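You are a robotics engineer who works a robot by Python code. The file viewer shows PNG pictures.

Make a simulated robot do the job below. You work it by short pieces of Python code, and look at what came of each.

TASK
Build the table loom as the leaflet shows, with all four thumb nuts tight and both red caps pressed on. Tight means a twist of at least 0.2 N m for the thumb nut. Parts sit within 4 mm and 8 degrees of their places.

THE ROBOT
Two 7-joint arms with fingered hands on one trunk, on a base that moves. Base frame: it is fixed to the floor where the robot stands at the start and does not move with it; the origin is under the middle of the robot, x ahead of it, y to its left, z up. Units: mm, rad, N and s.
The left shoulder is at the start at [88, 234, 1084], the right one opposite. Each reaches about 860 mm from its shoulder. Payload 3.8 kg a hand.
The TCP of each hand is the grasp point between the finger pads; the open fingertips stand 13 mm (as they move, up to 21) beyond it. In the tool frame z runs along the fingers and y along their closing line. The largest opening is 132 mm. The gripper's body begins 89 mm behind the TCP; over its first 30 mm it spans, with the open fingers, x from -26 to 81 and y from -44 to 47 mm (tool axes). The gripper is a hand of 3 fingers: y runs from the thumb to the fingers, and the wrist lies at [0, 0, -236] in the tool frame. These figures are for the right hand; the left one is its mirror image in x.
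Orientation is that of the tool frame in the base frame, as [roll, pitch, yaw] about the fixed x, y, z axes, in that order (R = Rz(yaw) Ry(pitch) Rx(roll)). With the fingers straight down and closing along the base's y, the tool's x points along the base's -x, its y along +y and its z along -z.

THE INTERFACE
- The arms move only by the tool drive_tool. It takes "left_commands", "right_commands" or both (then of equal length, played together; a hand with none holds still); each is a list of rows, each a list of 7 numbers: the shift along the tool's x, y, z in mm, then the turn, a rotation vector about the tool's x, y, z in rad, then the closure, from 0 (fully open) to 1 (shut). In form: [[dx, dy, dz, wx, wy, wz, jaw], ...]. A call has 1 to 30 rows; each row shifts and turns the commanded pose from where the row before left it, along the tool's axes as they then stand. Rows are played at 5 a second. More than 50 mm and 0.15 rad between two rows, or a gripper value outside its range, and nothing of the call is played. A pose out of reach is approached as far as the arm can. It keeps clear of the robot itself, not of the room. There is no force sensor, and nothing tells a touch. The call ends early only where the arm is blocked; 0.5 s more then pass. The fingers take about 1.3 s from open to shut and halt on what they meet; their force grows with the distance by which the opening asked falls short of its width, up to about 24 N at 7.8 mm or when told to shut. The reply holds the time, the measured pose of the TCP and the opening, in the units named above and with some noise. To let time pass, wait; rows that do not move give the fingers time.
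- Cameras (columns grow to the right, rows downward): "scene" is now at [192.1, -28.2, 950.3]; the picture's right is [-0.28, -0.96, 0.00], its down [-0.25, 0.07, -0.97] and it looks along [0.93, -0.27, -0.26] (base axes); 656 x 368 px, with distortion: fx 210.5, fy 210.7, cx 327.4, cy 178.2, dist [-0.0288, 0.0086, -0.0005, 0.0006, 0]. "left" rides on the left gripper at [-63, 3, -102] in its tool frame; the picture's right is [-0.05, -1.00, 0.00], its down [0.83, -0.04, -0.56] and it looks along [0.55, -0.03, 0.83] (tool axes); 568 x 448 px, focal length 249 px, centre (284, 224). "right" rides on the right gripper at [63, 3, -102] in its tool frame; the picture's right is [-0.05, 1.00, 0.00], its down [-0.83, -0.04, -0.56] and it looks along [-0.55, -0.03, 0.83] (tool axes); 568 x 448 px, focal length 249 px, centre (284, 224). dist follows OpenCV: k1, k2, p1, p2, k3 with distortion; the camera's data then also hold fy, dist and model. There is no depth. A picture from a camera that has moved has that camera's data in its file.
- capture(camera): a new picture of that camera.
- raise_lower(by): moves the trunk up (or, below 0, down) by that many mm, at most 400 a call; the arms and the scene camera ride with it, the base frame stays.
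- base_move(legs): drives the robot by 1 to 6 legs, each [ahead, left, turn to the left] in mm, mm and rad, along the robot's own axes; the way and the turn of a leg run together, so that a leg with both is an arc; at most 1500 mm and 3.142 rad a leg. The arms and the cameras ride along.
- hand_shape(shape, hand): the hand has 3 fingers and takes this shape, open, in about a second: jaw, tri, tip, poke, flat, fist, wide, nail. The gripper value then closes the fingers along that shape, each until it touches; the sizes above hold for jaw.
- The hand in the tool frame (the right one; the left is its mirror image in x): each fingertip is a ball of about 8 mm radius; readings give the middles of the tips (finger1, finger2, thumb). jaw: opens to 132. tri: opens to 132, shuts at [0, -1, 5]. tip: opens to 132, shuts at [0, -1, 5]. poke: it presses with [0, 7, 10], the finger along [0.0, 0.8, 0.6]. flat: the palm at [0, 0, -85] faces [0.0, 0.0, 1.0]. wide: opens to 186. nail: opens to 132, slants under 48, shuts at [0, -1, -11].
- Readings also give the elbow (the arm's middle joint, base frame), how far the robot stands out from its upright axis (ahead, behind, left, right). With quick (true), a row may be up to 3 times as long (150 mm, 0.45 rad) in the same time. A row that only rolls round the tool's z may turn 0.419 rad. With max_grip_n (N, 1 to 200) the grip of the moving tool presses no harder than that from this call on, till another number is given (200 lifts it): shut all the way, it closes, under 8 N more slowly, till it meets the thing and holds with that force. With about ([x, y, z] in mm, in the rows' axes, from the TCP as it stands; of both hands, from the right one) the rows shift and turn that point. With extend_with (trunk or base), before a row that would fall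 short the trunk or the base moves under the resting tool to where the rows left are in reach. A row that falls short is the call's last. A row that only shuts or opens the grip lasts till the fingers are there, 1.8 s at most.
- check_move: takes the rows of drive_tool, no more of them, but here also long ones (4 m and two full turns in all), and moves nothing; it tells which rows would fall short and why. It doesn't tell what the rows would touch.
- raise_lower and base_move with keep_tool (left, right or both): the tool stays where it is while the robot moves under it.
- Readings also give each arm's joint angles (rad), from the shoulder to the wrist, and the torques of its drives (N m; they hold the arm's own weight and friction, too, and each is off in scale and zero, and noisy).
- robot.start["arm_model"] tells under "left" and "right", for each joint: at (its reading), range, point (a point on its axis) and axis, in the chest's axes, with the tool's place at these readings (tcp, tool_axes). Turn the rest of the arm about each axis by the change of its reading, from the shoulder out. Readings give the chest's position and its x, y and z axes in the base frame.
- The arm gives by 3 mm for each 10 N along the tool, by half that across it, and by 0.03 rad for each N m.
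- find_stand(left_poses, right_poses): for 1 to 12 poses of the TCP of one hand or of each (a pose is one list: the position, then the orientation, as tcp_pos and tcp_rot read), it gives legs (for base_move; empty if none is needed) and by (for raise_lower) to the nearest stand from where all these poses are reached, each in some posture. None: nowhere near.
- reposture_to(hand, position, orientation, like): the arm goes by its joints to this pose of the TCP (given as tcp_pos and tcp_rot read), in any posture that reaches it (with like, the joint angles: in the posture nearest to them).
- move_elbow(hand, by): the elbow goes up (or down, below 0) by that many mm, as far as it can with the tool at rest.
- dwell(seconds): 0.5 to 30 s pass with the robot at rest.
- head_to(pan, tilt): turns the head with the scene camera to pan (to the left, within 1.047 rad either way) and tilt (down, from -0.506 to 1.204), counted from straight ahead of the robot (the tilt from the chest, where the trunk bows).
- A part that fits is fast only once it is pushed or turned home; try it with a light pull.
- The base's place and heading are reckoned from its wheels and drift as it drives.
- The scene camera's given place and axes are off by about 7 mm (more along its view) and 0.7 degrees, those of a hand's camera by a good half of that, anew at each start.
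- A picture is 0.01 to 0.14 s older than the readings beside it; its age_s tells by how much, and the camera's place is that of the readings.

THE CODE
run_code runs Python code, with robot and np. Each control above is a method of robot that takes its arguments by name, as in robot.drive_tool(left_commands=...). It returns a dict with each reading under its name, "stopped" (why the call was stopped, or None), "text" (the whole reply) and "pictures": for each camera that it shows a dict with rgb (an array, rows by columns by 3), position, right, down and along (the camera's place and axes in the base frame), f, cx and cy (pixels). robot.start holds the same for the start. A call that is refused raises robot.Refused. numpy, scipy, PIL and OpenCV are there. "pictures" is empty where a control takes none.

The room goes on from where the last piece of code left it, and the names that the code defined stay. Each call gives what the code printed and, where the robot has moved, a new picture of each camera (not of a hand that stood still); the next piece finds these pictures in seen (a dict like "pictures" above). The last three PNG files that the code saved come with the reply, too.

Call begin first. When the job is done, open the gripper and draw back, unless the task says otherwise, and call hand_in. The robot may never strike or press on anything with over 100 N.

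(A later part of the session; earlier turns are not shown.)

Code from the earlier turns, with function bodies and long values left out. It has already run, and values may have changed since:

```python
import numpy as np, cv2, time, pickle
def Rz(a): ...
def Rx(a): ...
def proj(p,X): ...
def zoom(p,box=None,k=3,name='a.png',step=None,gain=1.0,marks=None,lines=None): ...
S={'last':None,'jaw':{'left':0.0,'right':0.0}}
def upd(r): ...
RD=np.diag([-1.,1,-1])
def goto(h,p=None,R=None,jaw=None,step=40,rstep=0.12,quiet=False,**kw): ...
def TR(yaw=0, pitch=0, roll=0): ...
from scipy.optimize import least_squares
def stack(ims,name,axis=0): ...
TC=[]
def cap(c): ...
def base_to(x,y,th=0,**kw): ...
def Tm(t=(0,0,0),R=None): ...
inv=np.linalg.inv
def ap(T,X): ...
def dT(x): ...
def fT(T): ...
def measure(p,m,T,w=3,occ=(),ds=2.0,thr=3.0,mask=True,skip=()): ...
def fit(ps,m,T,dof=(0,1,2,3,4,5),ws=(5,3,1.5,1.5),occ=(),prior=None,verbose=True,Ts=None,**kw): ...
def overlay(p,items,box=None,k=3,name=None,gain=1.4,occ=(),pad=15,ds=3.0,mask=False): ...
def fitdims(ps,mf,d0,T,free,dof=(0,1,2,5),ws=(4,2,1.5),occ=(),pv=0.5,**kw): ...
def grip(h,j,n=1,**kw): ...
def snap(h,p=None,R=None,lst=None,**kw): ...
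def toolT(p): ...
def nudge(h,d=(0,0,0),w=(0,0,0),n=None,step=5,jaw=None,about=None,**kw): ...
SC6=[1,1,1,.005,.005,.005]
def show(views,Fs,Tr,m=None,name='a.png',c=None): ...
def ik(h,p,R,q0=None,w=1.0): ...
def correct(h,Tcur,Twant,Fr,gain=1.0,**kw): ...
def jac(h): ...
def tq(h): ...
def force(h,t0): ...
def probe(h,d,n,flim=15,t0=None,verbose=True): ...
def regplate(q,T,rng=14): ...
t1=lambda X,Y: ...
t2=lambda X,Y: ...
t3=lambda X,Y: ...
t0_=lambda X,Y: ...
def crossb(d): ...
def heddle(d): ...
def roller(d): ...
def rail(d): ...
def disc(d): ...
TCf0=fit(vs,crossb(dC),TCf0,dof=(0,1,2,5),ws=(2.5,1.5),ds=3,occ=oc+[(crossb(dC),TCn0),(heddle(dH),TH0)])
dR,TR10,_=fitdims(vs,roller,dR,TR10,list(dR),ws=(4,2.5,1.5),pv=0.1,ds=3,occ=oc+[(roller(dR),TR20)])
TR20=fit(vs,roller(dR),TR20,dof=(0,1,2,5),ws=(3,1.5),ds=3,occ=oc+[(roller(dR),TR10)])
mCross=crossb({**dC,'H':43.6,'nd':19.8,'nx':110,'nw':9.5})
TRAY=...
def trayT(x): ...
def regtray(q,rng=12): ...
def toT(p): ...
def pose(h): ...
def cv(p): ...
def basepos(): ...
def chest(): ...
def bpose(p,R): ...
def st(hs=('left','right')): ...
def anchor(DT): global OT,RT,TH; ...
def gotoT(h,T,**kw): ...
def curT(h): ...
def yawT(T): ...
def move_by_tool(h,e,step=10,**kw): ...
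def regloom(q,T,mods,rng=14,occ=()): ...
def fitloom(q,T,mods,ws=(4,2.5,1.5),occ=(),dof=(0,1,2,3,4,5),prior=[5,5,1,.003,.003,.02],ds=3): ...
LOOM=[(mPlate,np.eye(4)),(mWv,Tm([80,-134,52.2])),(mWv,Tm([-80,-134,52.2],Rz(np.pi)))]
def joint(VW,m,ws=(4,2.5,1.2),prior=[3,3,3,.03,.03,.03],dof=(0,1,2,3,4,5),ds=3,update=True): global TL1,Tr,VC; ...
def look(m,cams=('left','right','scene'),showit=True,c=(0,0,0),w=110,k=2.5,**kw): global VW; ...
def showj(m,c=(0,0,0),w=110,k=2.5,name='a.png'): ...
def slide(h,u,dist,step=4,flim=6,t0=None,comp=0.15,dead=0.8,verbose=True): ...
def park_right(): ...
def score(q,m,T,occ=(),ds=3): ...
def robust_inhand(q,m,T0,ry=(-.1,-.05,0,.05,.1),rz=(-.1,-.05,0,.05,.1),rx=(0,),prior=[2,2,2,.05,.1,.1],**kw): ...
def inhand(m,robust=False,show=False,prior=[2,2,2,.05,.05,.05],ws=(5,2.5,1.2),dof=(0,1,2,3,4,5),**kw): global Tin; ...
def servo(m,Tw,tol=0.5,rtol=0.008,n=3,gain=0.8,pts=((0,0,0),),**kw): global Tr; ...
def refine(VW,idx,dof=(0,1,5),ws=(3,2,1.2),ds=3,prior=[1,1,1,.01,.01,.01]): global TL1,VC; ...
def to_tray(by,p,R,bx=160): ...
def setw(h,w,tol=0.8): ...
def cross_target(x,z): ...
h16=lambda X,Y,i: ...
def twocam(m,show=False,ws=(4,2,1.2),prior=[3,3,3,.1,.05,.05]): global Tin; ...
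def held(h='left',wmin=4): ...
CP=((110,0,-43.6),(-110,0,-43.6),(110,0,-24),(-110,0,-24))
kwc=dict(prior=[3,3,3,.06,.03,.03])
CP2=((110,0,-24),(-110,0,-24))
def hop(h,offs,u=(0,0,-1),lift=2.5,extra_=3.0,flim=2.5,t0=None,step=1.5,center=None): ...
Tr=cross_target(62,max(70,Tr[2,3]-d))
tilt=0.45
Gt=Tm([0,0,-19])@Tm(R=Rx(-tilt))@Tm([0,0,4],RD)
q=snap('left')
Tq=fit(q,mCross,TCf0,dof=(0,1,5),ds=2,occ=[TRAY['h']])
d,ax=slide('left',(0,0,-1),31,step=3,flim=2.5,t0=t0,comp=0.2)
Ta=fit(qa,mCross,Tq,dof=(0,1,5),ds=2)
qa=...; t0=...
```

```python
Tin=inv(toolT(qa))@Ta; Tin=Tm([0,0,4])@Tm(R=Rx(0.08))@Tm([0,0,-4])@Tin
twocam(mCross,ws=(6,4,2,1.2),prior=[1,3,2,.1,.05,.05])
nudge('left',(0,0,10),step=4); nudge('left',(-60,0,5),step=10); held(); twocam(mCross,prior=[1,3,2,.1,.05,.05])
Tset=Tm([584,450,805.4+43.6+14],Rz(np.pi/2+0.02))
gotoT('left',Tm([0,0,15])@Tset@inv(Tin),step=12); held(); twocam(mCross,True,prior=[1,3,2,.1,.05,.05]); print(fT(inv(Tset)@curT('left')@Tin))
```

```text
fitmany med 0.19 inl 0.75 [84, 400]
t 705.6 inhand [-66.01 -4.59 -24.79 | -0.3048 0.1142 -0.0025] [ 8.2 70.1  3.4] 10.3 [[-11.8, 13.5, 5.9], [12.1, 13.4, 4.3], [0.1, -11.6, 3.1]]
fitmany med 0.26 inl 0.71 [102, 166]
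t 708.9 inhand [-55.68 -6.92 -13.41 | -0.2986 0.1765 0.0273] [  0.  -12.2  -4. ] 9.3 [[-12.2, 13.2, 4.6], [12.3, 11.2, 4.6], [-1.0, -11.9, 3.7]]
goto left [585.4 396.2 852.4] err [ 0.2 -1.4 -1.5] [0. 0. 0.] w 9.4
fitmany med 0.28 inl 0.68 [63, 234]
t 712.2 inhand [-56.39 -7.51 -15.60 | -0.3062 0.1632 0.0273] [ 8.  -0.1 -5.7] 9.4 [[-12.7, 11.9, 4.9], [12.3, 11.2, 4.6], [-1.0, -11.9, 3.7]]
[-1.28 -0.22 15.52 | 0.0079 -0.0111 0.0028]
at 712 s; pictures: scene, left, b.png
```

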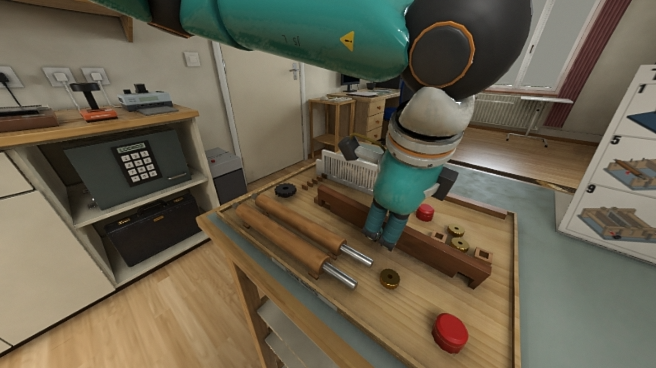

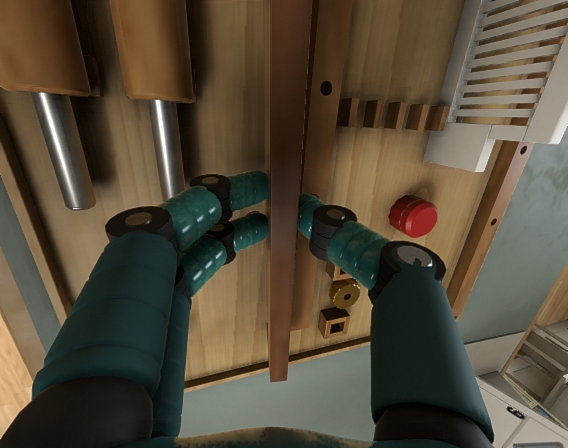

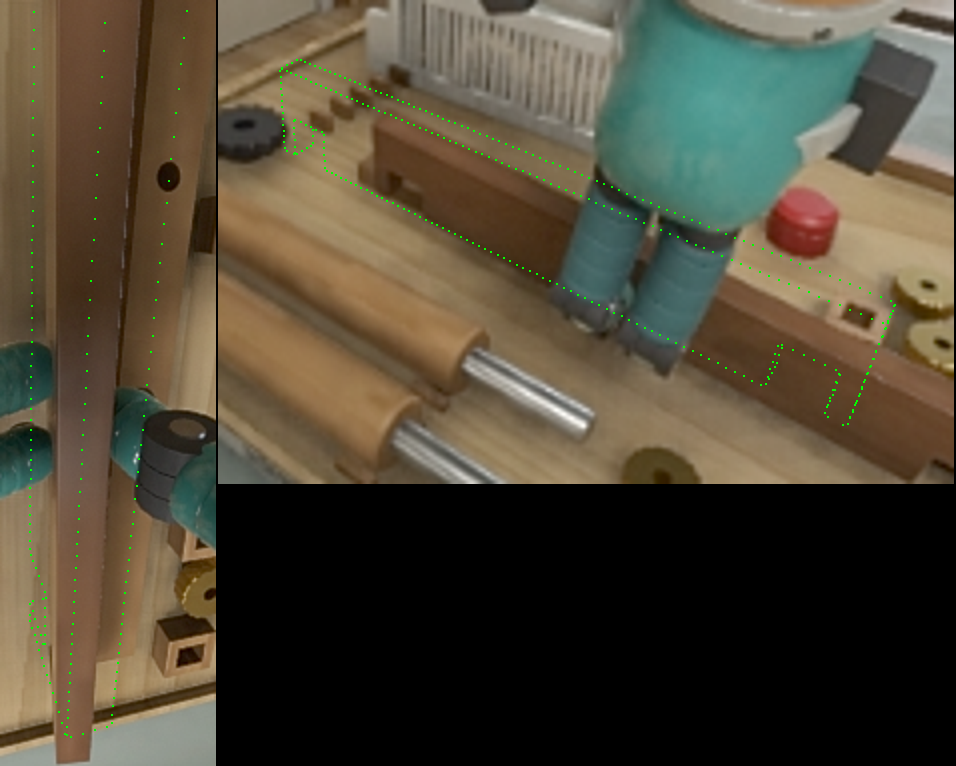

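```python
lib21=r'''
def rho(r,c): return np.sign(r)*c*np.sqrt(np.log1p((r/c)**2))
def fitmany(items,x0,sc,ws=(4,2,1.5),prior=None,verbose=False,**kw):
    x=np.array(x0,float)
    for w in ws:
        E=[measure(p,m,T,w,occ,**kw) for p,m,T,occ in items(x)]; c=max(.25,w/6)
        def raw(y): return np.concatenate([((np.atleast_2d(proj(p,ap(T,e['P'])))-e['m'])*e['n']).sum(1)*e['w'] for (p,m,T,_),e in zip(items(y),E) if len(e['P'])]+[np.zeros(1)])
        def res(y): return np.r_[rho(raw(y),c),0.3*prior(y)] if prior else rho(raw(y),c)
        s=least_squares(res,x,x_scale=sc,max_nfev=15); x=s.x
    r=raw(x); S['inl']=np.mean(abs(r)<.5); S['n']=[len(e['P']) for e in E]
    if verbose or S['inl']<0.72: print('fitmany med %.2f inl %.2f'%(np.median(abs(r)),S['inl']),S['n'])
    S['sd']=np.sqrt(np.diag(np.linalg.pinv(s.jac.T@s.jac)))*.6
    return x
def fit(ps,m,T,dof=(0,1,2,3,4,5),ws=(5,3,1.5,1.5),occ=(),prior=None,verbose=True,Ts=None,**kw):
    if isinstance(ps,dict): ps=[ps]
    Ts=[np.eye(4)]*len(ps) if Ts is None else Ts; dof=list(dof); pr=np.array([10,10,10,.2,.2,.2] if prior is None else prior)[dof]/2
    def full(x): y=np.zeros(6); y[dof]=x; return T@dT(y)
    import io,contextlib
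    with contextlib.redirect_stdout(io.StringIO()):
        x=fitmany(lambda x:[(p,m,F@full(x),occ) for p,F in zip(ps,Ts)],np.zeros(len(dof)),np.array(SC6)[dof],ws=ws,prior=lambda y:y/pr,**kw)
    if verbose: print('fit',fT(full(x)),'n',sum(S['n']),'inl %.2f'%S['inl'],'sd',S['sd'].round(3))
    return full(x)
'''
open('lib21.py','w').write(lib21); exec(lib21)
nudge('left',(0,0,25),step=8); held()
Tin=Tm([0.5,-1,-15],RD)
twocam(mCross,True,ws=(6,4,2,1.2),prior=[1,2,1.5,.1,.05,.05]); print(fT(curT('left')@Tin),S['inl'])
```

```text
t 713.8 inhand [0.12 -2.35 -11.62 | -0.1126 0.0397 -0.0150] [ 1.1 -0.4 -0.8] 9.4 [[-12.7, 11.9, 4.9], [12.3, 11.2, 4.6], [-1.0, -11.9, 3.7]]
[582.88 393.76 889.40 | -0.0407 -0.2544 1.6292] 0.8826739427012278
at 714 s; pictures: scene, left, b.png
```

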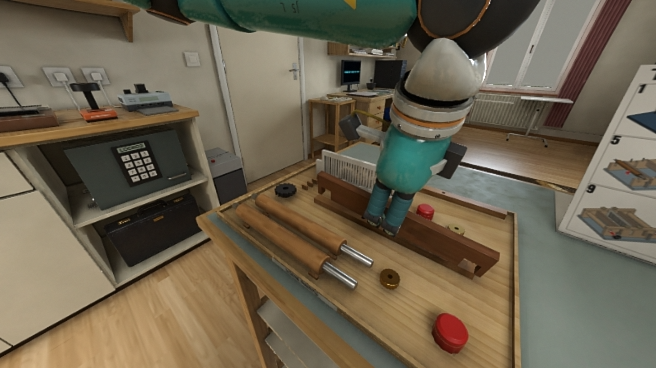

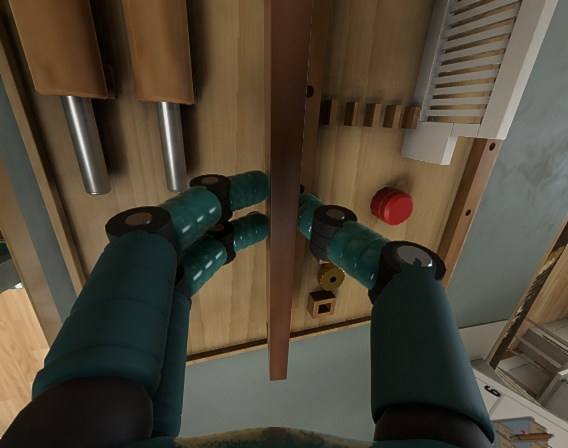

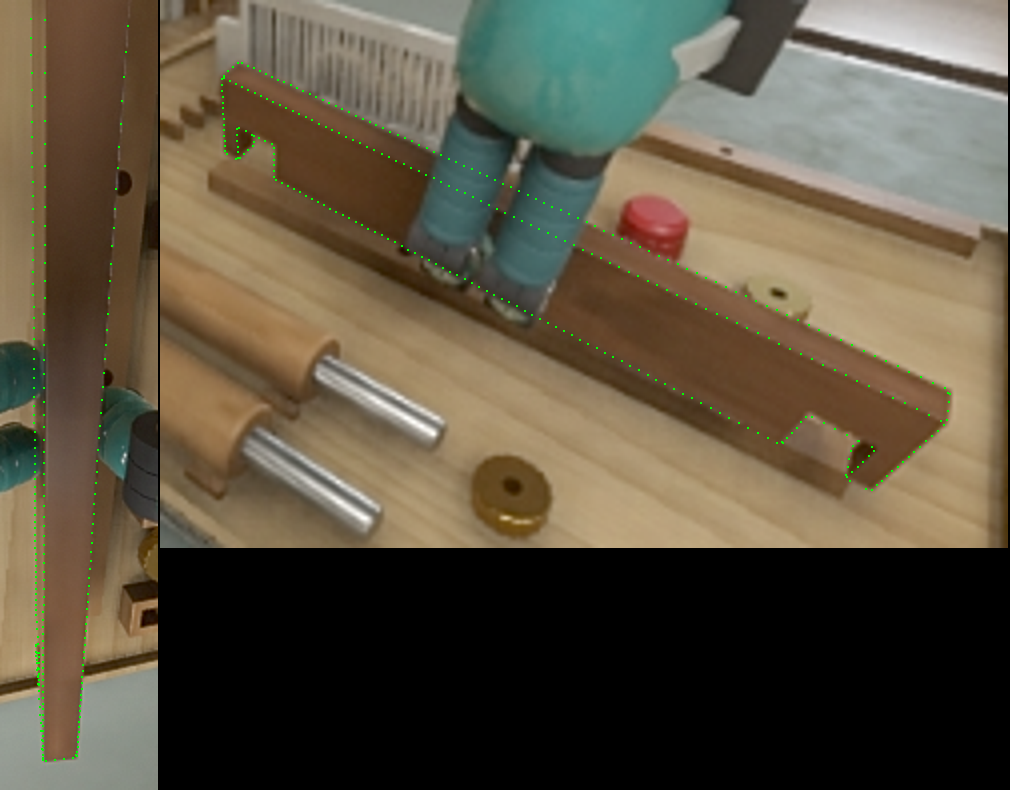

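```python
Tset=Tm([582,440,805.4+43.6],Rz(np.pi/2+0.02))
gotoT('left',Tm([0,0,30])@Tset@inv(Tin),step=12,rstep=0.06); held(); twocam(mCross,prior=[1,2,1.5,.1,.05,.05])
gotoT('left',Tm([0,0,7])@Tset@inv(Tin),step=8,rstep=0.06); held(); twocam(mCross,prior=[1,2,1.5,.1,.05,.05]); print(fT(inv(Tset)@curT('left')@Tin))
d,ax=slide('left',(0,0,-1),12,step=1.5,flim=2.5,comp=0)
Tb=curT('left')@Tin; setw('left',30); q=snap('left'); Tb=fit(q,mCross,Tm(np.r_[Tb[:2,3],849],Rz(yawT(Tb))),dof=(0,1,5),prior=[1,3,1,1,1,.05])
Gc=Tm([0,0,-18],RD)
gotoT('left',Tb@Gc@Tm([0,0.5,0]),step=5,rstep=0.04)
qa=snap('left'); Ta=fit(qa,mCross,Tb,dof=(0,1,5),ds=2,prior=[1,3,1,1,1,.05]); print(fT(inv(toolT(qa))@Ta@Gc))
grip('left',1.0,max_grip_n=5); grip('left',1.0,2,max_grip_n=12)
nudge('left',(0,0,15),step=4); Tin=inv(toolT(qa))@Ta; twocam(mCross,prior=[1,2,1.5,.1,.05,.05]); upd(robot.dwell(seconds=4)); twocam(mCross,True,prior=[1,2,1.5,.1,.05,.05])
```

```text
goto left [582.1 441.9 867.1] err [ 1.1  1.3 -0.1] [0.001 0.002 0.003] w 9.0
t 715.5 inhand [-0.17 -2.11 -11.98 | -0.1001 0.0473 -0.0152] [ 2.1 -0.4 -0.7] 9.0 [[-12.7, 11.9, 4.9], [12.3, 11.2, 4.6], [-1.0, -11.9, 3.7]]
goto left [579.  438.7 843.3] err [-2.1 -1.7 -0.6] [-0.005 -0.002 -0.009] w 9.0
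t 717.1 inhand [-0.98 -2.04 -12.12 | -0.0956 0.0497 -0.0141] [ 1.6 -0.1 -1.3] 9.0 [[-12.7, 11.9, 4.9], [12.3, 11.2, 4.6], [-1.0, -11.9, 3.7]]
[-0.69 2.23 6.60 | -0.0061 0.0074 -0.0099]
slide 2:0.7[0.2, -0.1, 0.0] 3:1.6[-0.3, 0.8, 0.0] 4:1.9[-0.3, 0.7, 0.0] 6:1.7[-0.4, 0.8, 0.0] 8:1.1[0.0, 0.6, 0.0] 9:4.8[-0.6, 0.8, 0.0] moved [ 1.2 -0.1 -6.2]
setw 29.3 [[-12.3, 21.7, 5.0], [11.8, 22.9, 4.4], [-0.5, -24.4, 3.6]]
fit [581.72 438.54 849.00 | 0.0000 0.0000 1.5829] n 339 inl 0.79 sd [0.892 0.027 0.   ]
goto left [580.9 438.1 831.2] err [-0.3 -0.5  0.2] [-0.001 -0.004  0.002] w 29.8
fit [581.59 437.22 849.00 | 0.0000 0.0000 1.5832] n 208 inl 0.89 sd [0.439 0.028 0.   ]
[1.09 -0.68 0.67 | -0.0039 -0.0010 0.0015]
grip left 1.0 w 9.6 [[-12.6, 12.7, 5.0], [12.2, 13.0, 5.0], [0.2, -13.2, 4.4]] 
grip left 1.0 w 8.2 [[-12.7, 12.3, 5.2], [11.4, 11.5, 5.1], [0.0, -12.0, 4.3]] 
t 727.8 inhand [0.13 0.23 -18.39 | 0.0238 0.0005 0.0092] [ 1.4  0.  -1.6] 8.2 [[-12.7, 12.3, 5.2], [11.4, 11.5, 5.1], [0.0, -12.0, 4.3]]
t 732.3 inhand [-0.04 0.23 -18.40 | 0.0247 0.0011 0.0093] [ 1.5  0.2 -1.6] 8.2 [[-12.7, 12.3, 5.2], [11.4, 11.5, 5.1], [0.0, -12.0, 4.3]]
at 732 s; pictures: scene, left, b.png
```

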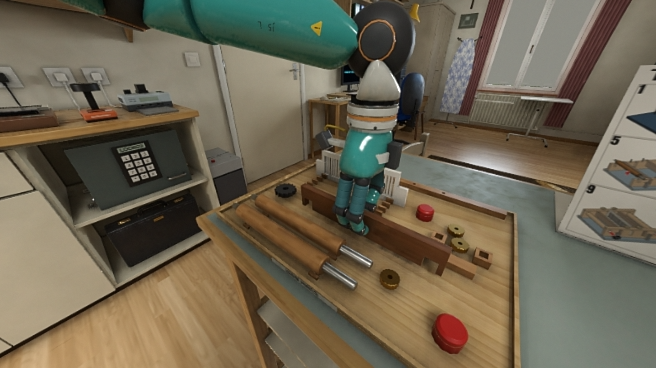

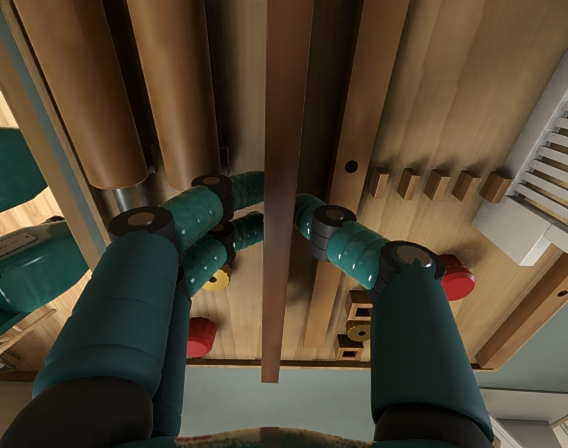

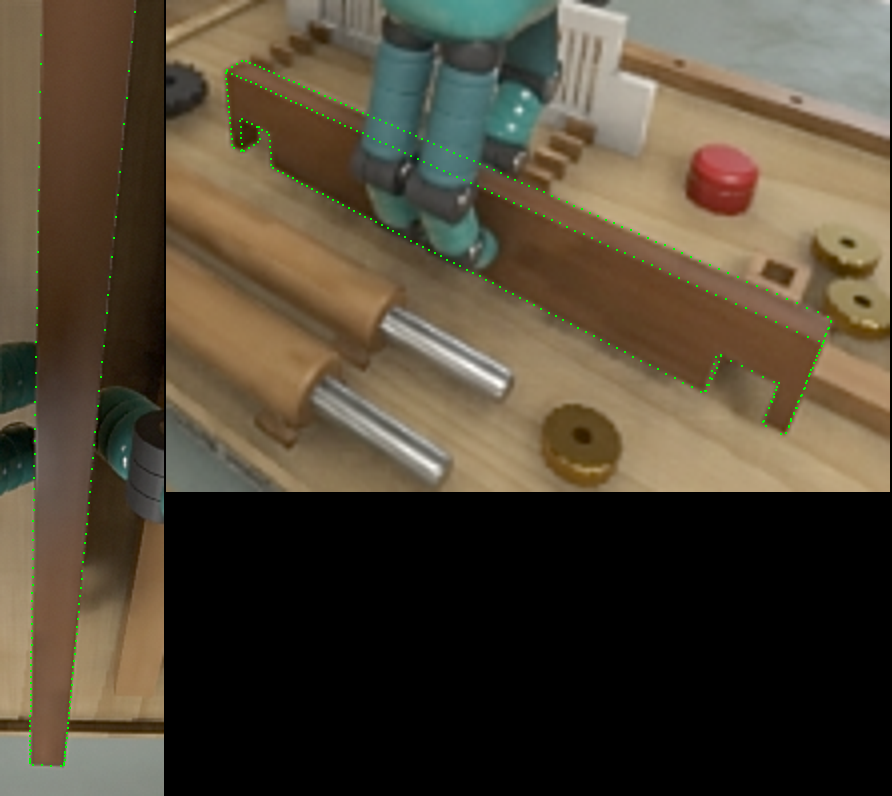

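```python
del TRAY['cf']
def carry(m,zlow,zhigh,by=-340,bx=130,prior=[1,2,1.5,.1,.05,.05],ymid=110):
    p=pose('left')[0]; nudge('left',(0,0,zlow-p[2]),step=10); held()
    b=basepos()[0]; base_to(150,b[1]-(p[1]-ymid)); held(); twocam(m,prior=prior)
    nudge('left',(0,0,zhigh-zlow),step=15); held(); base_to(bx,by); held()
carry(mCross,875,975)
q=snap('left',[600,-245,985],TR(np.pi/2),step=20); held(); q=inhand(mCross,dof=(0,1,2,4,5),prior=[.3,2,.3,.05,.05,.05])
TL1=regloom(q,Tm([614,-256,817.4],Rz(-0.019)),LOOM,occ=[(mCross,toolT(q)@Tin)])
Tw=cross_target(-62,70+43.6+10)
gotoT('left',TL1@Tm([0,0,30])@Tw@inv(Tin),step=15); gotoT('left',TL1@Tw@inv(Tin),step=8); held()
goto('right',[548,-520,900],TR(np.pi/2,0,0.75),step=30)
upd(robot.head_to(pan=0.4,tilt=0.6))
q=cap('left'); Tr=inv(TL1)@toolT(q)@Tin; look(mCross,c=(-60,0,-20),w=130,k=2.3,**kwc); print('err',fT(inv(Tw)@Tr))
```

```text
base (array([144.138, -75.772]), np.float64(-0.014060595593744563)) 
t 737.6 inhand [-0.11 0.30 -18.27 | 0.0284 0.0010 0.0094] [ 1.3 -0.7 -0.5] 8.1 [[-12.7, 12.3, 5.2], [11.4, 11.5, 5.1], [0.0, -12.0, 4.3]]
base (array([ 130.306, -331.661]), np.float64(-0.007060595593744556)) 
goto left [ 597.9 -245.3  990.3] err [-2.1 -0.3  5.3] [-0.001 -0.011  0.001] w 7.2
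inhand [-0.06 -0.42 -18.00 | 0.0284 -0.0063 0.0148] score 107 [[-12.5, 11.6, 5.1], [11.4, 11.5, 5.1], [0.8, -12.7, 3.4]]
  loom left [613.70 -256.32 817.40 | 0.0000 0.0000 -0.0223]
goto left [ 551.  -255.6  954.4] err [ 0.4 -1.1  1.4] [ 0.005 -0.004 -0.   ] w 7.2
goto left [ 551.3 -254.3  923.4] err [0.7 0.2 0.4] [0.001 0.006 0.001] w 7.2
goto right [ 548.3 -521.3  901.6] err [ 0.3 -1.3  1.6] [-0.001 -0.013 -0.003] w 132.1
part [-61.08 2.01 124.81 | -0.0058 -0.0032 1.5780] sd [0.157 0.091 0.117 0.004 0.001 0.001]
loom [613.36 -256.82 817.40 | 0.0000 0.0000 -0.0213] cams [[-0.1, 0.1, 1.2], [-0.1, -0.2, 0.6], [1.0, -0.3, -0.1]]
err [1.40 -1.12 1.21 | -0.0057 0.0017 0.0039]
at 754 s; pictures: scene, right, left, a.png
```

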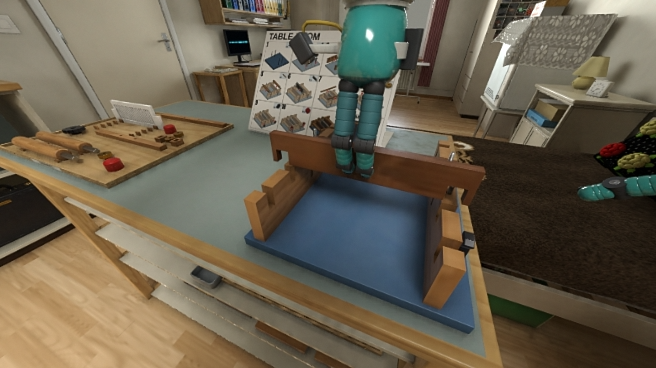

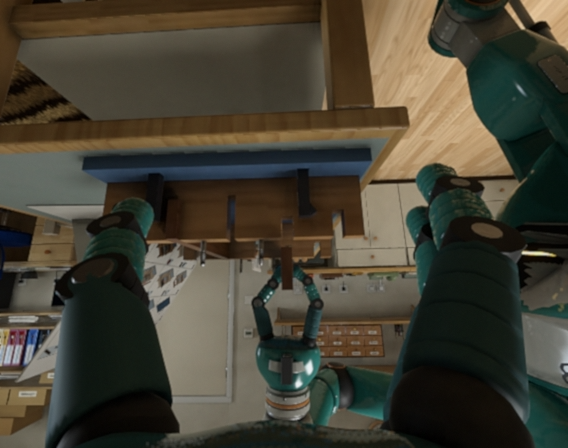

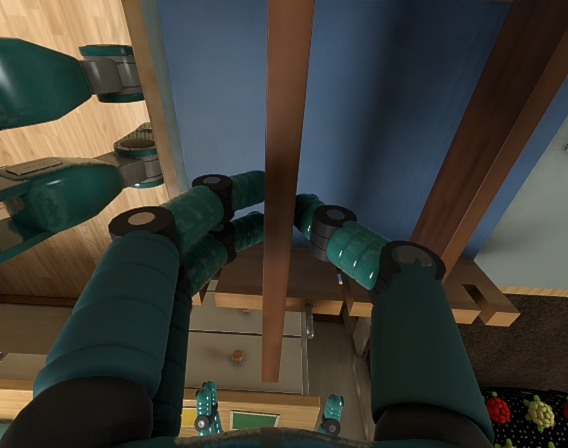

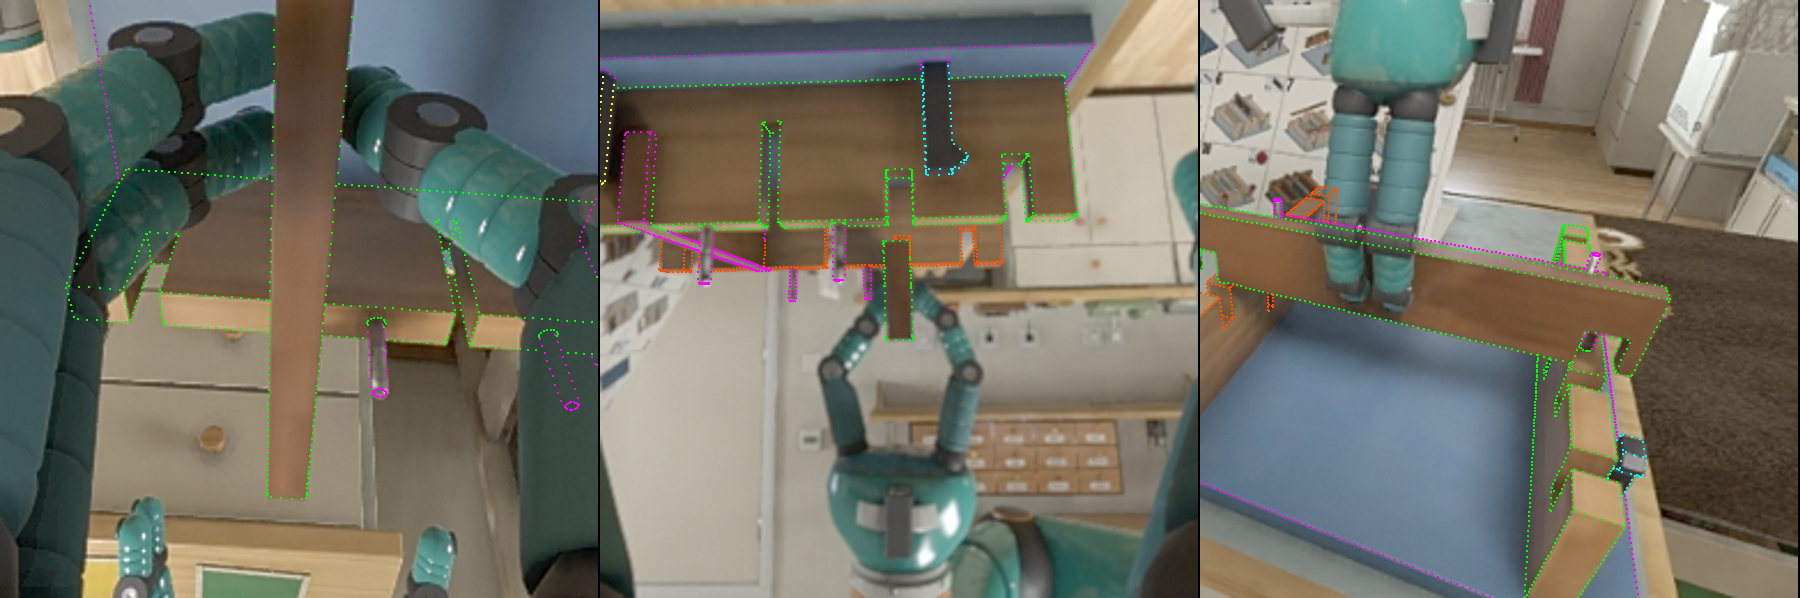

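```python
LOOM.append((mCross,Tr.copy())); refine(VW,[3,4,5],prior=[.3,.3,.3,.003,.003,.003]); LOOM.pop()
ok=servo(mCross,cross_target(-62,70+43.6+3),pts=CP,tol=0.6,n=3,gain=0.7,**kwc)
nudge('left',(0,0,-1),n=1); t0=tq('left'); d,ax=slide('left',(0,0,-1),14,step=2,flim=3,t0=t0); Tr=Tm([0,0,-d-1])@Tr
look(mCross,showit=False,**kwc)
if ax<3:
    ok=servo(mCross,cross_target(-62,70+24+3.5),pts=CP2,tol=0.45,rtol=0.015,n=3,gain=0.6,**kwc)
    nudge('left',(0,0,-1),n=1); t0=tq('left'); d,ax=slide('left',(0,0,-1),9,step=1.5,flim=3,t0=t0); Tr=Tm([0,0,-d-1+(2 if ax>3 else 0)])@Tr
look(mCross,c=(-60,0,-20),w=130,k=2.3,**kwc); print('err',fT(inv(cross_target(-62,Tr[2,3]))@Tr))
```

```text
loom [613.34 -257.08 817.40 | 0.0000 0.0000 -0.0215]
3 [0.00 111.00 69.94 | 0.0030 -0.0000 0.0056]
4 [0.32 -109.09 70.25 | -0.0025 0.0000 0.0009]
5 [61.54 0.04 70.09 | -0.0024 -0.0023 1.5736]
part [-62.72 0.79 116.75 | -0.0068 -0.0055 1.5777] sd [0.151 0.088 0.11  0.004 0.001 0.001]
loom [613.54 -256.34 817.40 | 0.0000 0.0000 -0.0218] cams [[-0.2, -0.2, 0.6], [0.0, 0.3, 0.7], [1.6, 0.1, -0.5]]
  servo err [[-1.15, -0.0, 0.06], [0.06, 0.0, 0.25], [-1.3, 0.01, 0.06], [-0.09, 0.02, 0.25]] [-0.008  0.001  0.006]
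part [-61.69 1.26 116.48 | -0.0041 0.0027 1.5694] sd [0.15  0.088 0.107 0.004 0.001 0.001]
loom [613.79 -257.05 817.40 | 0.0000 0.0000 -0.0227] cams [[-0.2, 0.1, 0.6], [0.0, -0.2, 0.7], [1.7, -0.4, -0.5]]
  servo err [[0.49, 0.32, -0.59], [-0.12, 0.32, 0.35], [0.47, 0.4, -0.59], [-0.14, 0.4, 0.35]] [-0.001  0.004 -0.003]
slide 2:1.4[-0.0, 0.2, 0.0] 4:1.5[0.2, 0.3, 0.0] 6:1.8[0.3, 0.7, 0.0] 8:1.3[0.3, 0.7, 0.0] 10:1.0[0.6, 0.4, 0.0] 12:1.0[0.3, -0.0, 0.0] 14:2.0[0.2, 0.2, 0.0] moved [ -1.9  -0.4 -14.5]
part [-61.42 0.46 102.35 | 0.0006 0.0143 1.5650] sd [0.155 0.084 0.115 0.005 0.001 0.001]
loom [612.84 -257.10 817.40 | 0.0000 0.0000 -0.0216] cams [[0.2, 0.2, 0.7], [-0.6, -0.2, 0.7], [0.8, -0.6, -0.6]]
part [-61.55 0.32 97.02 | 0.0027 -0.0013 1.5650] sd [0.162 0.085 0.117 0.006 0.001 0.001]
loom [613.74 -256.72 817.40 | 0.0000 0.0000 -0.0220] cams [[-0.2, -0.0, 1.0], [-0.0, 0.1, 0.7], [1.7, -0.0, -0.6]]
  servo err [[1.07, -0.38, -0.2], [-0.52, -0.38, -0.76]] [ 0.001 -0.003 -0.007]
part [-61.48 0.40 97.81 | 0.0051 0.0011 1.5738] sd [0.161 0.085 0.116 0.005 0.001 0.001]
loom [613.69 -257.06 817.40 | 0.0000 0.0000 -0.0221] cams [[-0.2, 0.1, 1.1], [-0.1, -0.2, 0.7], [1.7, -0.4, -0.6]]
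  servo err [[0.08, -0.29, 0.6], [0.44, -0.29, 0.03]] [ 0.004 -0.003  0.002]
slide 2:-1.1[0.2, 0.0, 0.0] 3:-0.7[0.2, -0.0, 0.0] 4:-1.2[0.3, -0.0, 0.0] 6:-1.1[0.3, 0.1, 0.0] 8:0.2[0.0, 0.3, 0.0] 9:-0.8[0.1, 0.0, 0.0] moved [ 0.   2.6 -9.9]
part [-61.38 0.54 88.13 | 0.0032 -0.0012 1.5734] sd [0.18  0.087 0.119 0.005 0.001 0.001]
loom [613.33 -256.35 817.40 | 0.0000 0.0000 -0.0219] cams [[-0.1, -0.2, 0.7], [-0.2, 0.3, 0.7], [1.4, 0.1, -0.5]]
err [-0.22 -0.46 0.00 | 0.0013 -0.0028 0.0012]
at 767 s; pictures: scene, left, a.png
```

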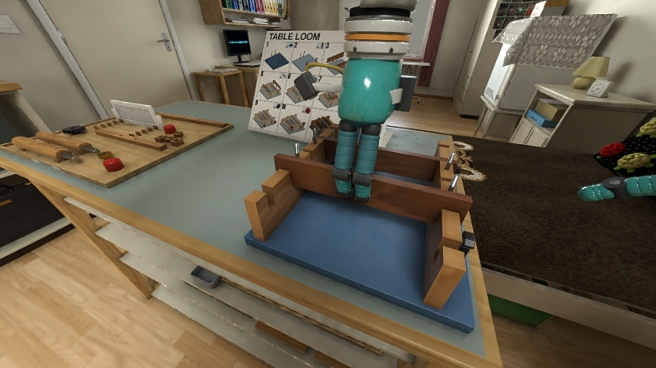

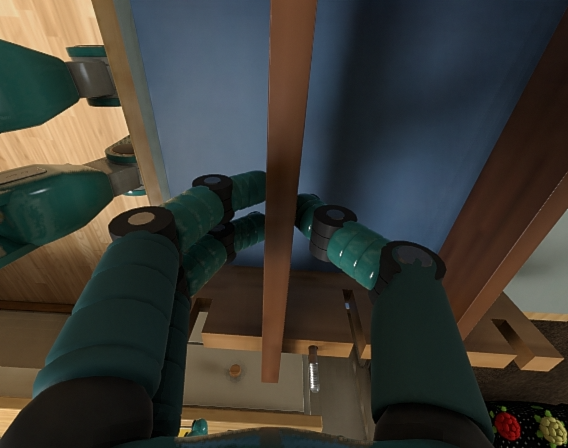

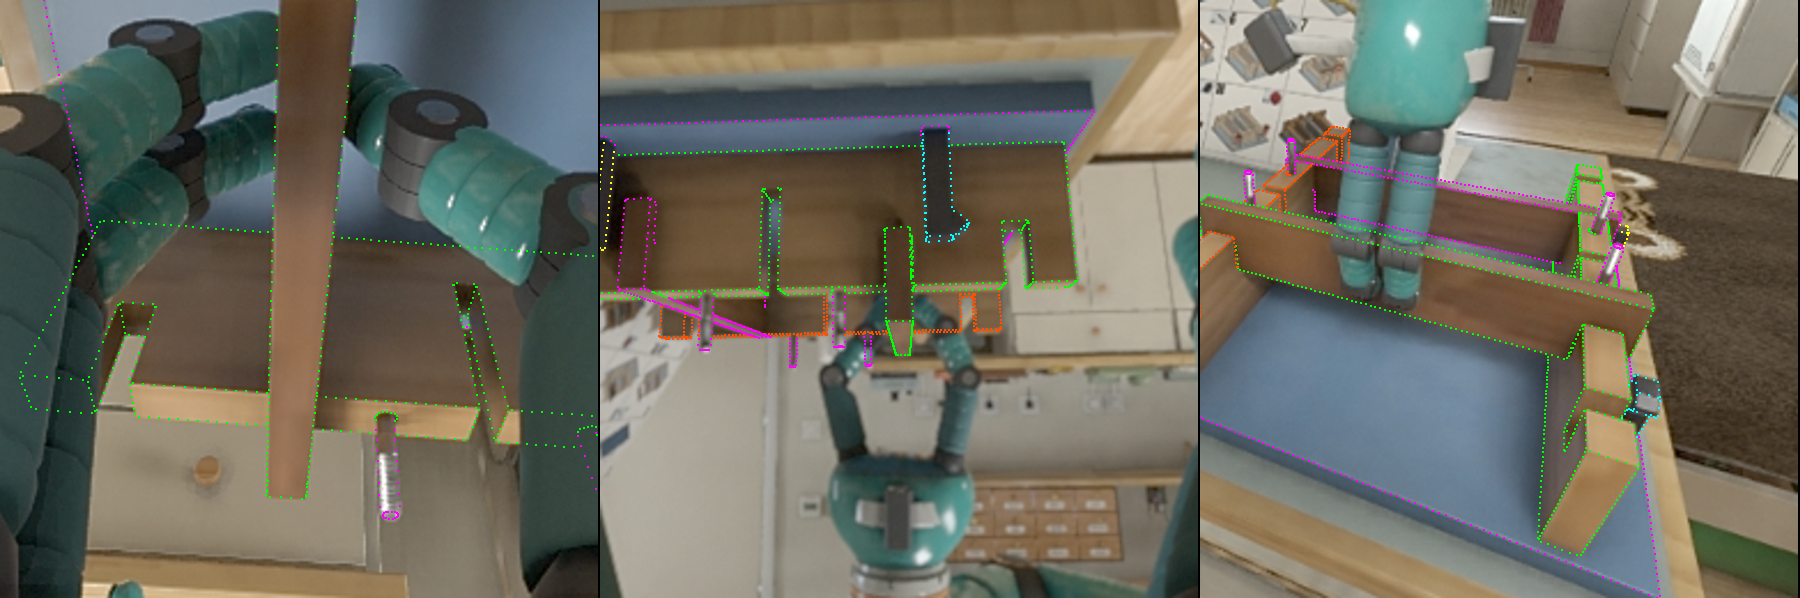

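```python
d,ax=slide('left',(0,0,-1),26,step=2,flim=6,t0=t0); Tr=cross_target(-62,max(70,Tr[2,3]-d))
look(mCross,showit=False,**kwc)
assert Tr[2,3]<71.5
grip('left',0.75); nudge('left',(0,0,60),step=15); look(mCross,c=(-60,0,-20),w=130,k=2.3,**kwc)
LOOM.append((mCross,Tr.copy())); refine(VW,[3,4,5,6],prior=[.3,.3,.3,.003,.003,.003])
nudge('left',(0,0,90),step=25); nudge('right',(0,-20,80),step=25); park_right()
grip('left',0.2)
q=to_tray(250,[640,500,1000],TR(np.pi/2,0,0.3),bx=110)
V=[]; snap('left',[560,545,930],TR(0,0.4),V); snap('left',[520,640,900],TR(np.pi/2,0,0),V); snap('left',[520,450,900],TR(np.pi/2,0,0),V)
stack([zoom(v,None,1.1,None,gain=1.3) for v in V],'b.png',1)
```

```text
slide 2:0.3[-0.3, 0.2, 0.0] 4:-0.8[-0.0, -0.0, 0.0] 6:-1.7[0.8, -0.2, 0.0] 8:-0.2[0.5, -0.0, 0.0] 10:0.3[0.4, 0.1, 0.0] 12:-0.4[0.4, 0.1, 0.0] 14:-0.6[0.5, -0.1, 0.0] 16:-0.5[0.5, 0.2, 0.0] 18:0.2[0.9, -3.1, 0.0] 20:5.0[-0.0, -1.1, 0.0] 22:10.8[-0.7, 0.1, 0.0] moved [ -0.9  -1.8 -18.4]
part [-62.19 1.00 70.13 | -0.0101 -0.0112 1.5743] sd [0.209 0.087 0.128 0.006 0.001 0.001]
loom [613.51 -256.91 817.40 | 0.0000 0.0000 -0.0221] cams [[-0.1, 0.1, 0.6], [-0.1, -0.2, 0.6], [1.6, -0.6, -0.5]]
grip left 0.75 w 32.8 [[-12.5, 24.3, 4.8], [12.5, 24.0, 5.1], [0.0, -24.8, 4.1]] 
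part [-62.14 1.05 70.11 | -0.0097 -0.0107 1.5737] sd [0.207 0.08  0.133 0.006 0.001 0.001]
loom [613.60 -256.45 817.40 | 0.0000 0.0000 -0.0223] cams [[-0.2, -0.2, 1.5], [-0.0, 0.3, 0.7], [1.6, -0.1, -0.6]]
loom [613.57 -256.59 817.40 | 0.0000 0.0000 -0.0225]
3 [0.08 110.74 69.94 | 0.0030 -0.0000 0.0050]
4 [0.44 -108.95 70.25 | -0.0025 0.0000 0.0006]
5 [61.53 0.16 70.09 | -0.0024 -0.0023 1.5751]
6 [-62.11 1.12 70.11 | -0.0097 -0.0107 1.5742]
grip left 0.2 w 105.6 [[-12.1, 61.0, 4.6], [11.8, 61.1, 5.8], [0.6, -62.0, 4.0]] 
base (array([108.304, 246.763]), np.float64(-0.004060595593744554)) 
goto left [ 639.6  499.3 1004.5] err [-0.4 -0.7  4.5] [-0.006 -0.007  0.006] w 105.7
tray [ 4.789 -5.862 -0.012]
at 802 s; pictures: scene, right, left, a.png, b.png
```

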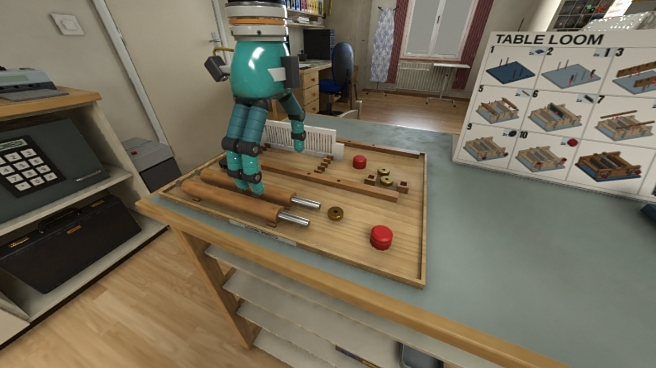

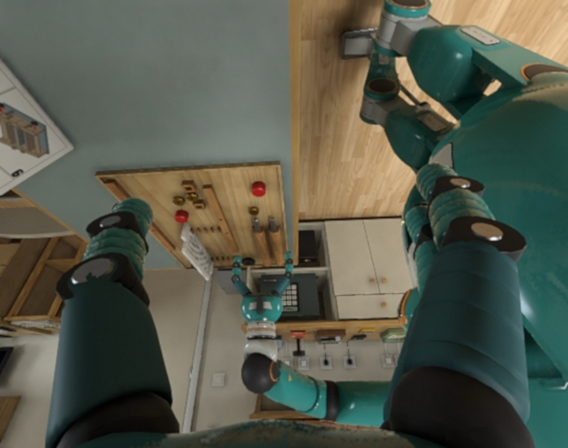

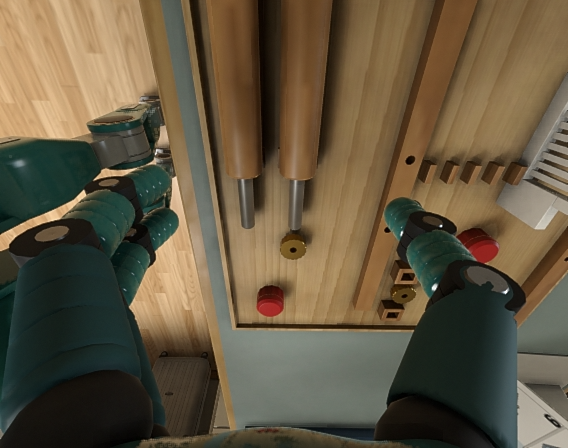

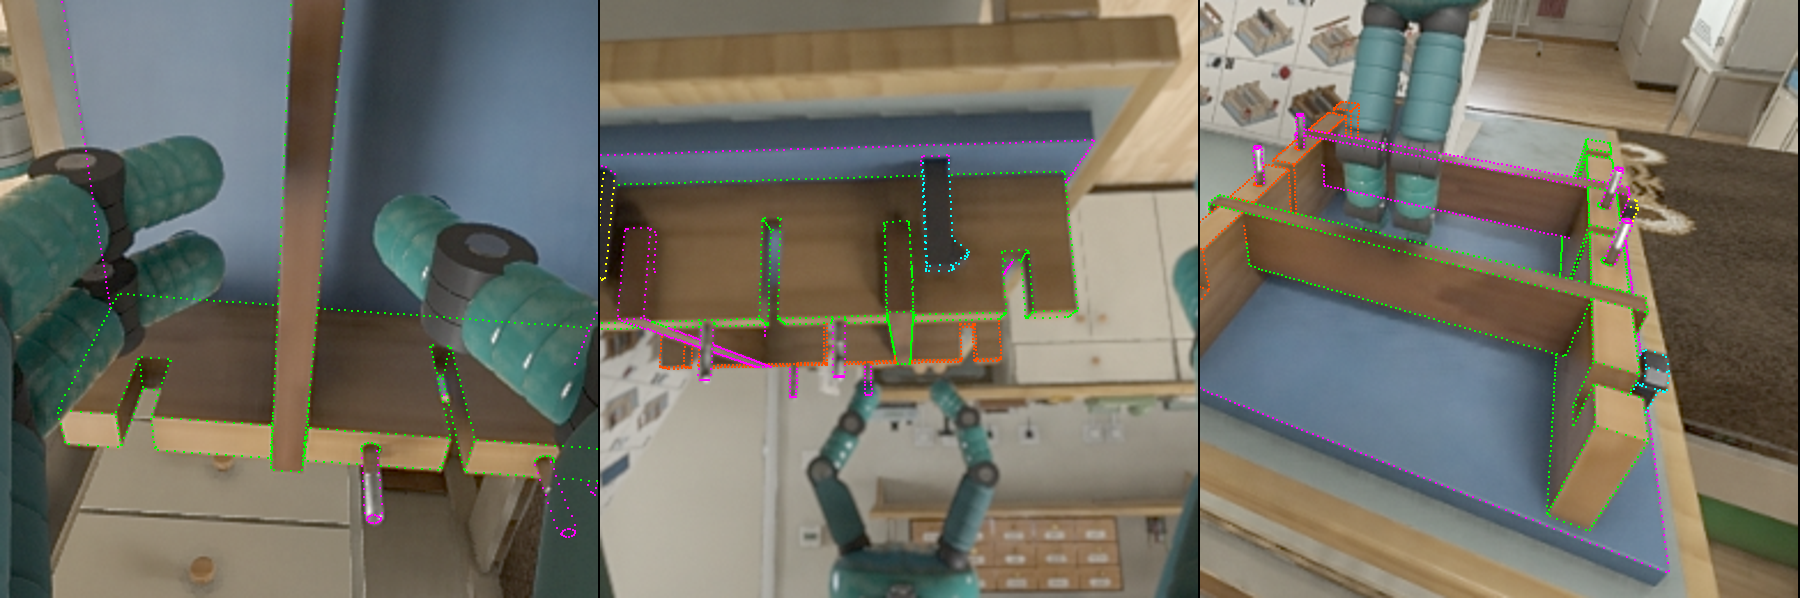

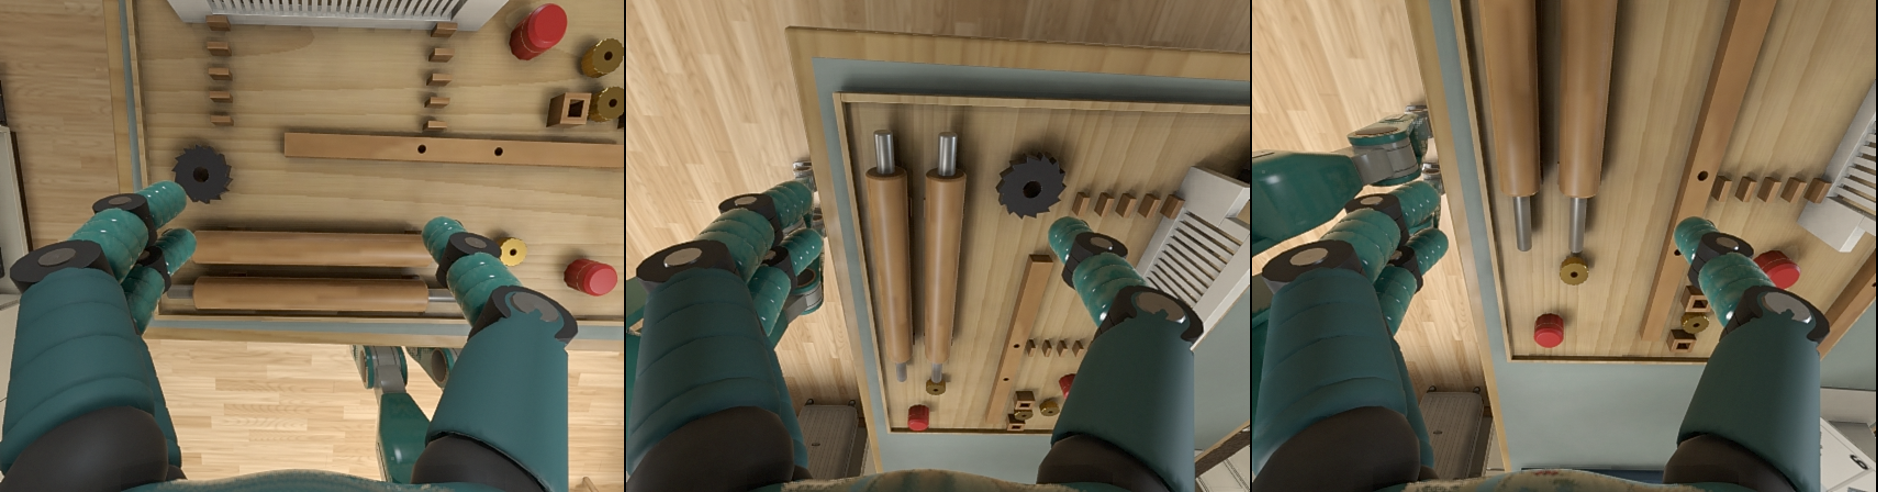

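```python
dR=dict(L=99.5,R=14,r=5.6,a1=125,a2=150); T1g=TR10@Tm([-2,0,0]); T2g=TR20@Tm([-2,0,0])
vs=V+[TC[1],TC[2],TC[3],TC[12]]
dR1,T1g,VR=fitdims(vs,roller,dR,T1g,list(dR),ws=(3,2,1.5),pv=0.4,ds=2,occ=[(roller(dR),T2g)])
dR2,T2g,VR2=fitdims(vs,roller,dR,T2g,list(dR),ws=(3,2,1.5),pv=0.4,ds=2,occ=[(roller(dR),T1g)])
stack([overlay(VR[1],[(roller(dR1),T1g),(roller(dR2),T2g)],k=4,gain=1.5),overlay(VR[2],[(roller(dR1),T1g),(roller(dR2),T2g)],k=4,gain=1.5),overlay(VR[6],[(roller(dR1),T1g),(roller(dR2),T2g)],k=4,gain=1.5)],'a.png',1)
```

```text
{'L': 100.51, 'R': 14.39, 'r': 5.93, 'a1': 127.39, 'a2': 150.37} [531.06 542.39 815.25 | 0.0000 0.0000 1.5923] med 0.59
{'L': 99.73, 'R': 14.36, 'r': 5.89, 'a1': 126.49, 'a2': 148.8} [489.41 541.54 817.49 | 0.0000 0.0000 1.5941] med 0.13
at 802 s; pictures: none, as the robot has not moved
```

```python
dR=dict(L=99.7,R=14.2,r=5.9,a1=126,a2=149.5); mRol=roller(dR)
T2g=fit(vs,mRol,Tm([489.8,542,819.3],Rz(1.594)),dof=(0,1,2,5),ds=2,ws=(3,2,1.5),occ=[(mRol,T1g)])
T1g=fit(vs,mRol,Tm([531.8,542.5,819.3],Rz(1.594)),dof=(0,1,2,5),ds=2,ws=(3,2,1.5),occ=[(mRol,T2g)])
stack([overlay(v,[(mRol,T1g),(mRol,T2g)],k=3,gain=1.5,box=b) for v,b in ((V[1],(200,100,330,360)),(V[2],(200,0,330,260)),(TC[3],(130,200,290,300)))],'a.png',1).size
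```

```text
fit [490.19 541.27 819.22 | 0.0000 0.0000 1.5923] n 1827 inl 0.71 sd [0.086 0.044 0.111 0.   ]
fit [532.00 542.19 819.16 | 0.0000 0.0000 1.5910] n 1749 inl 0.57 sd [0.098 0.042 0.131 0.   ]
at 802 s; pictures: a.png
```

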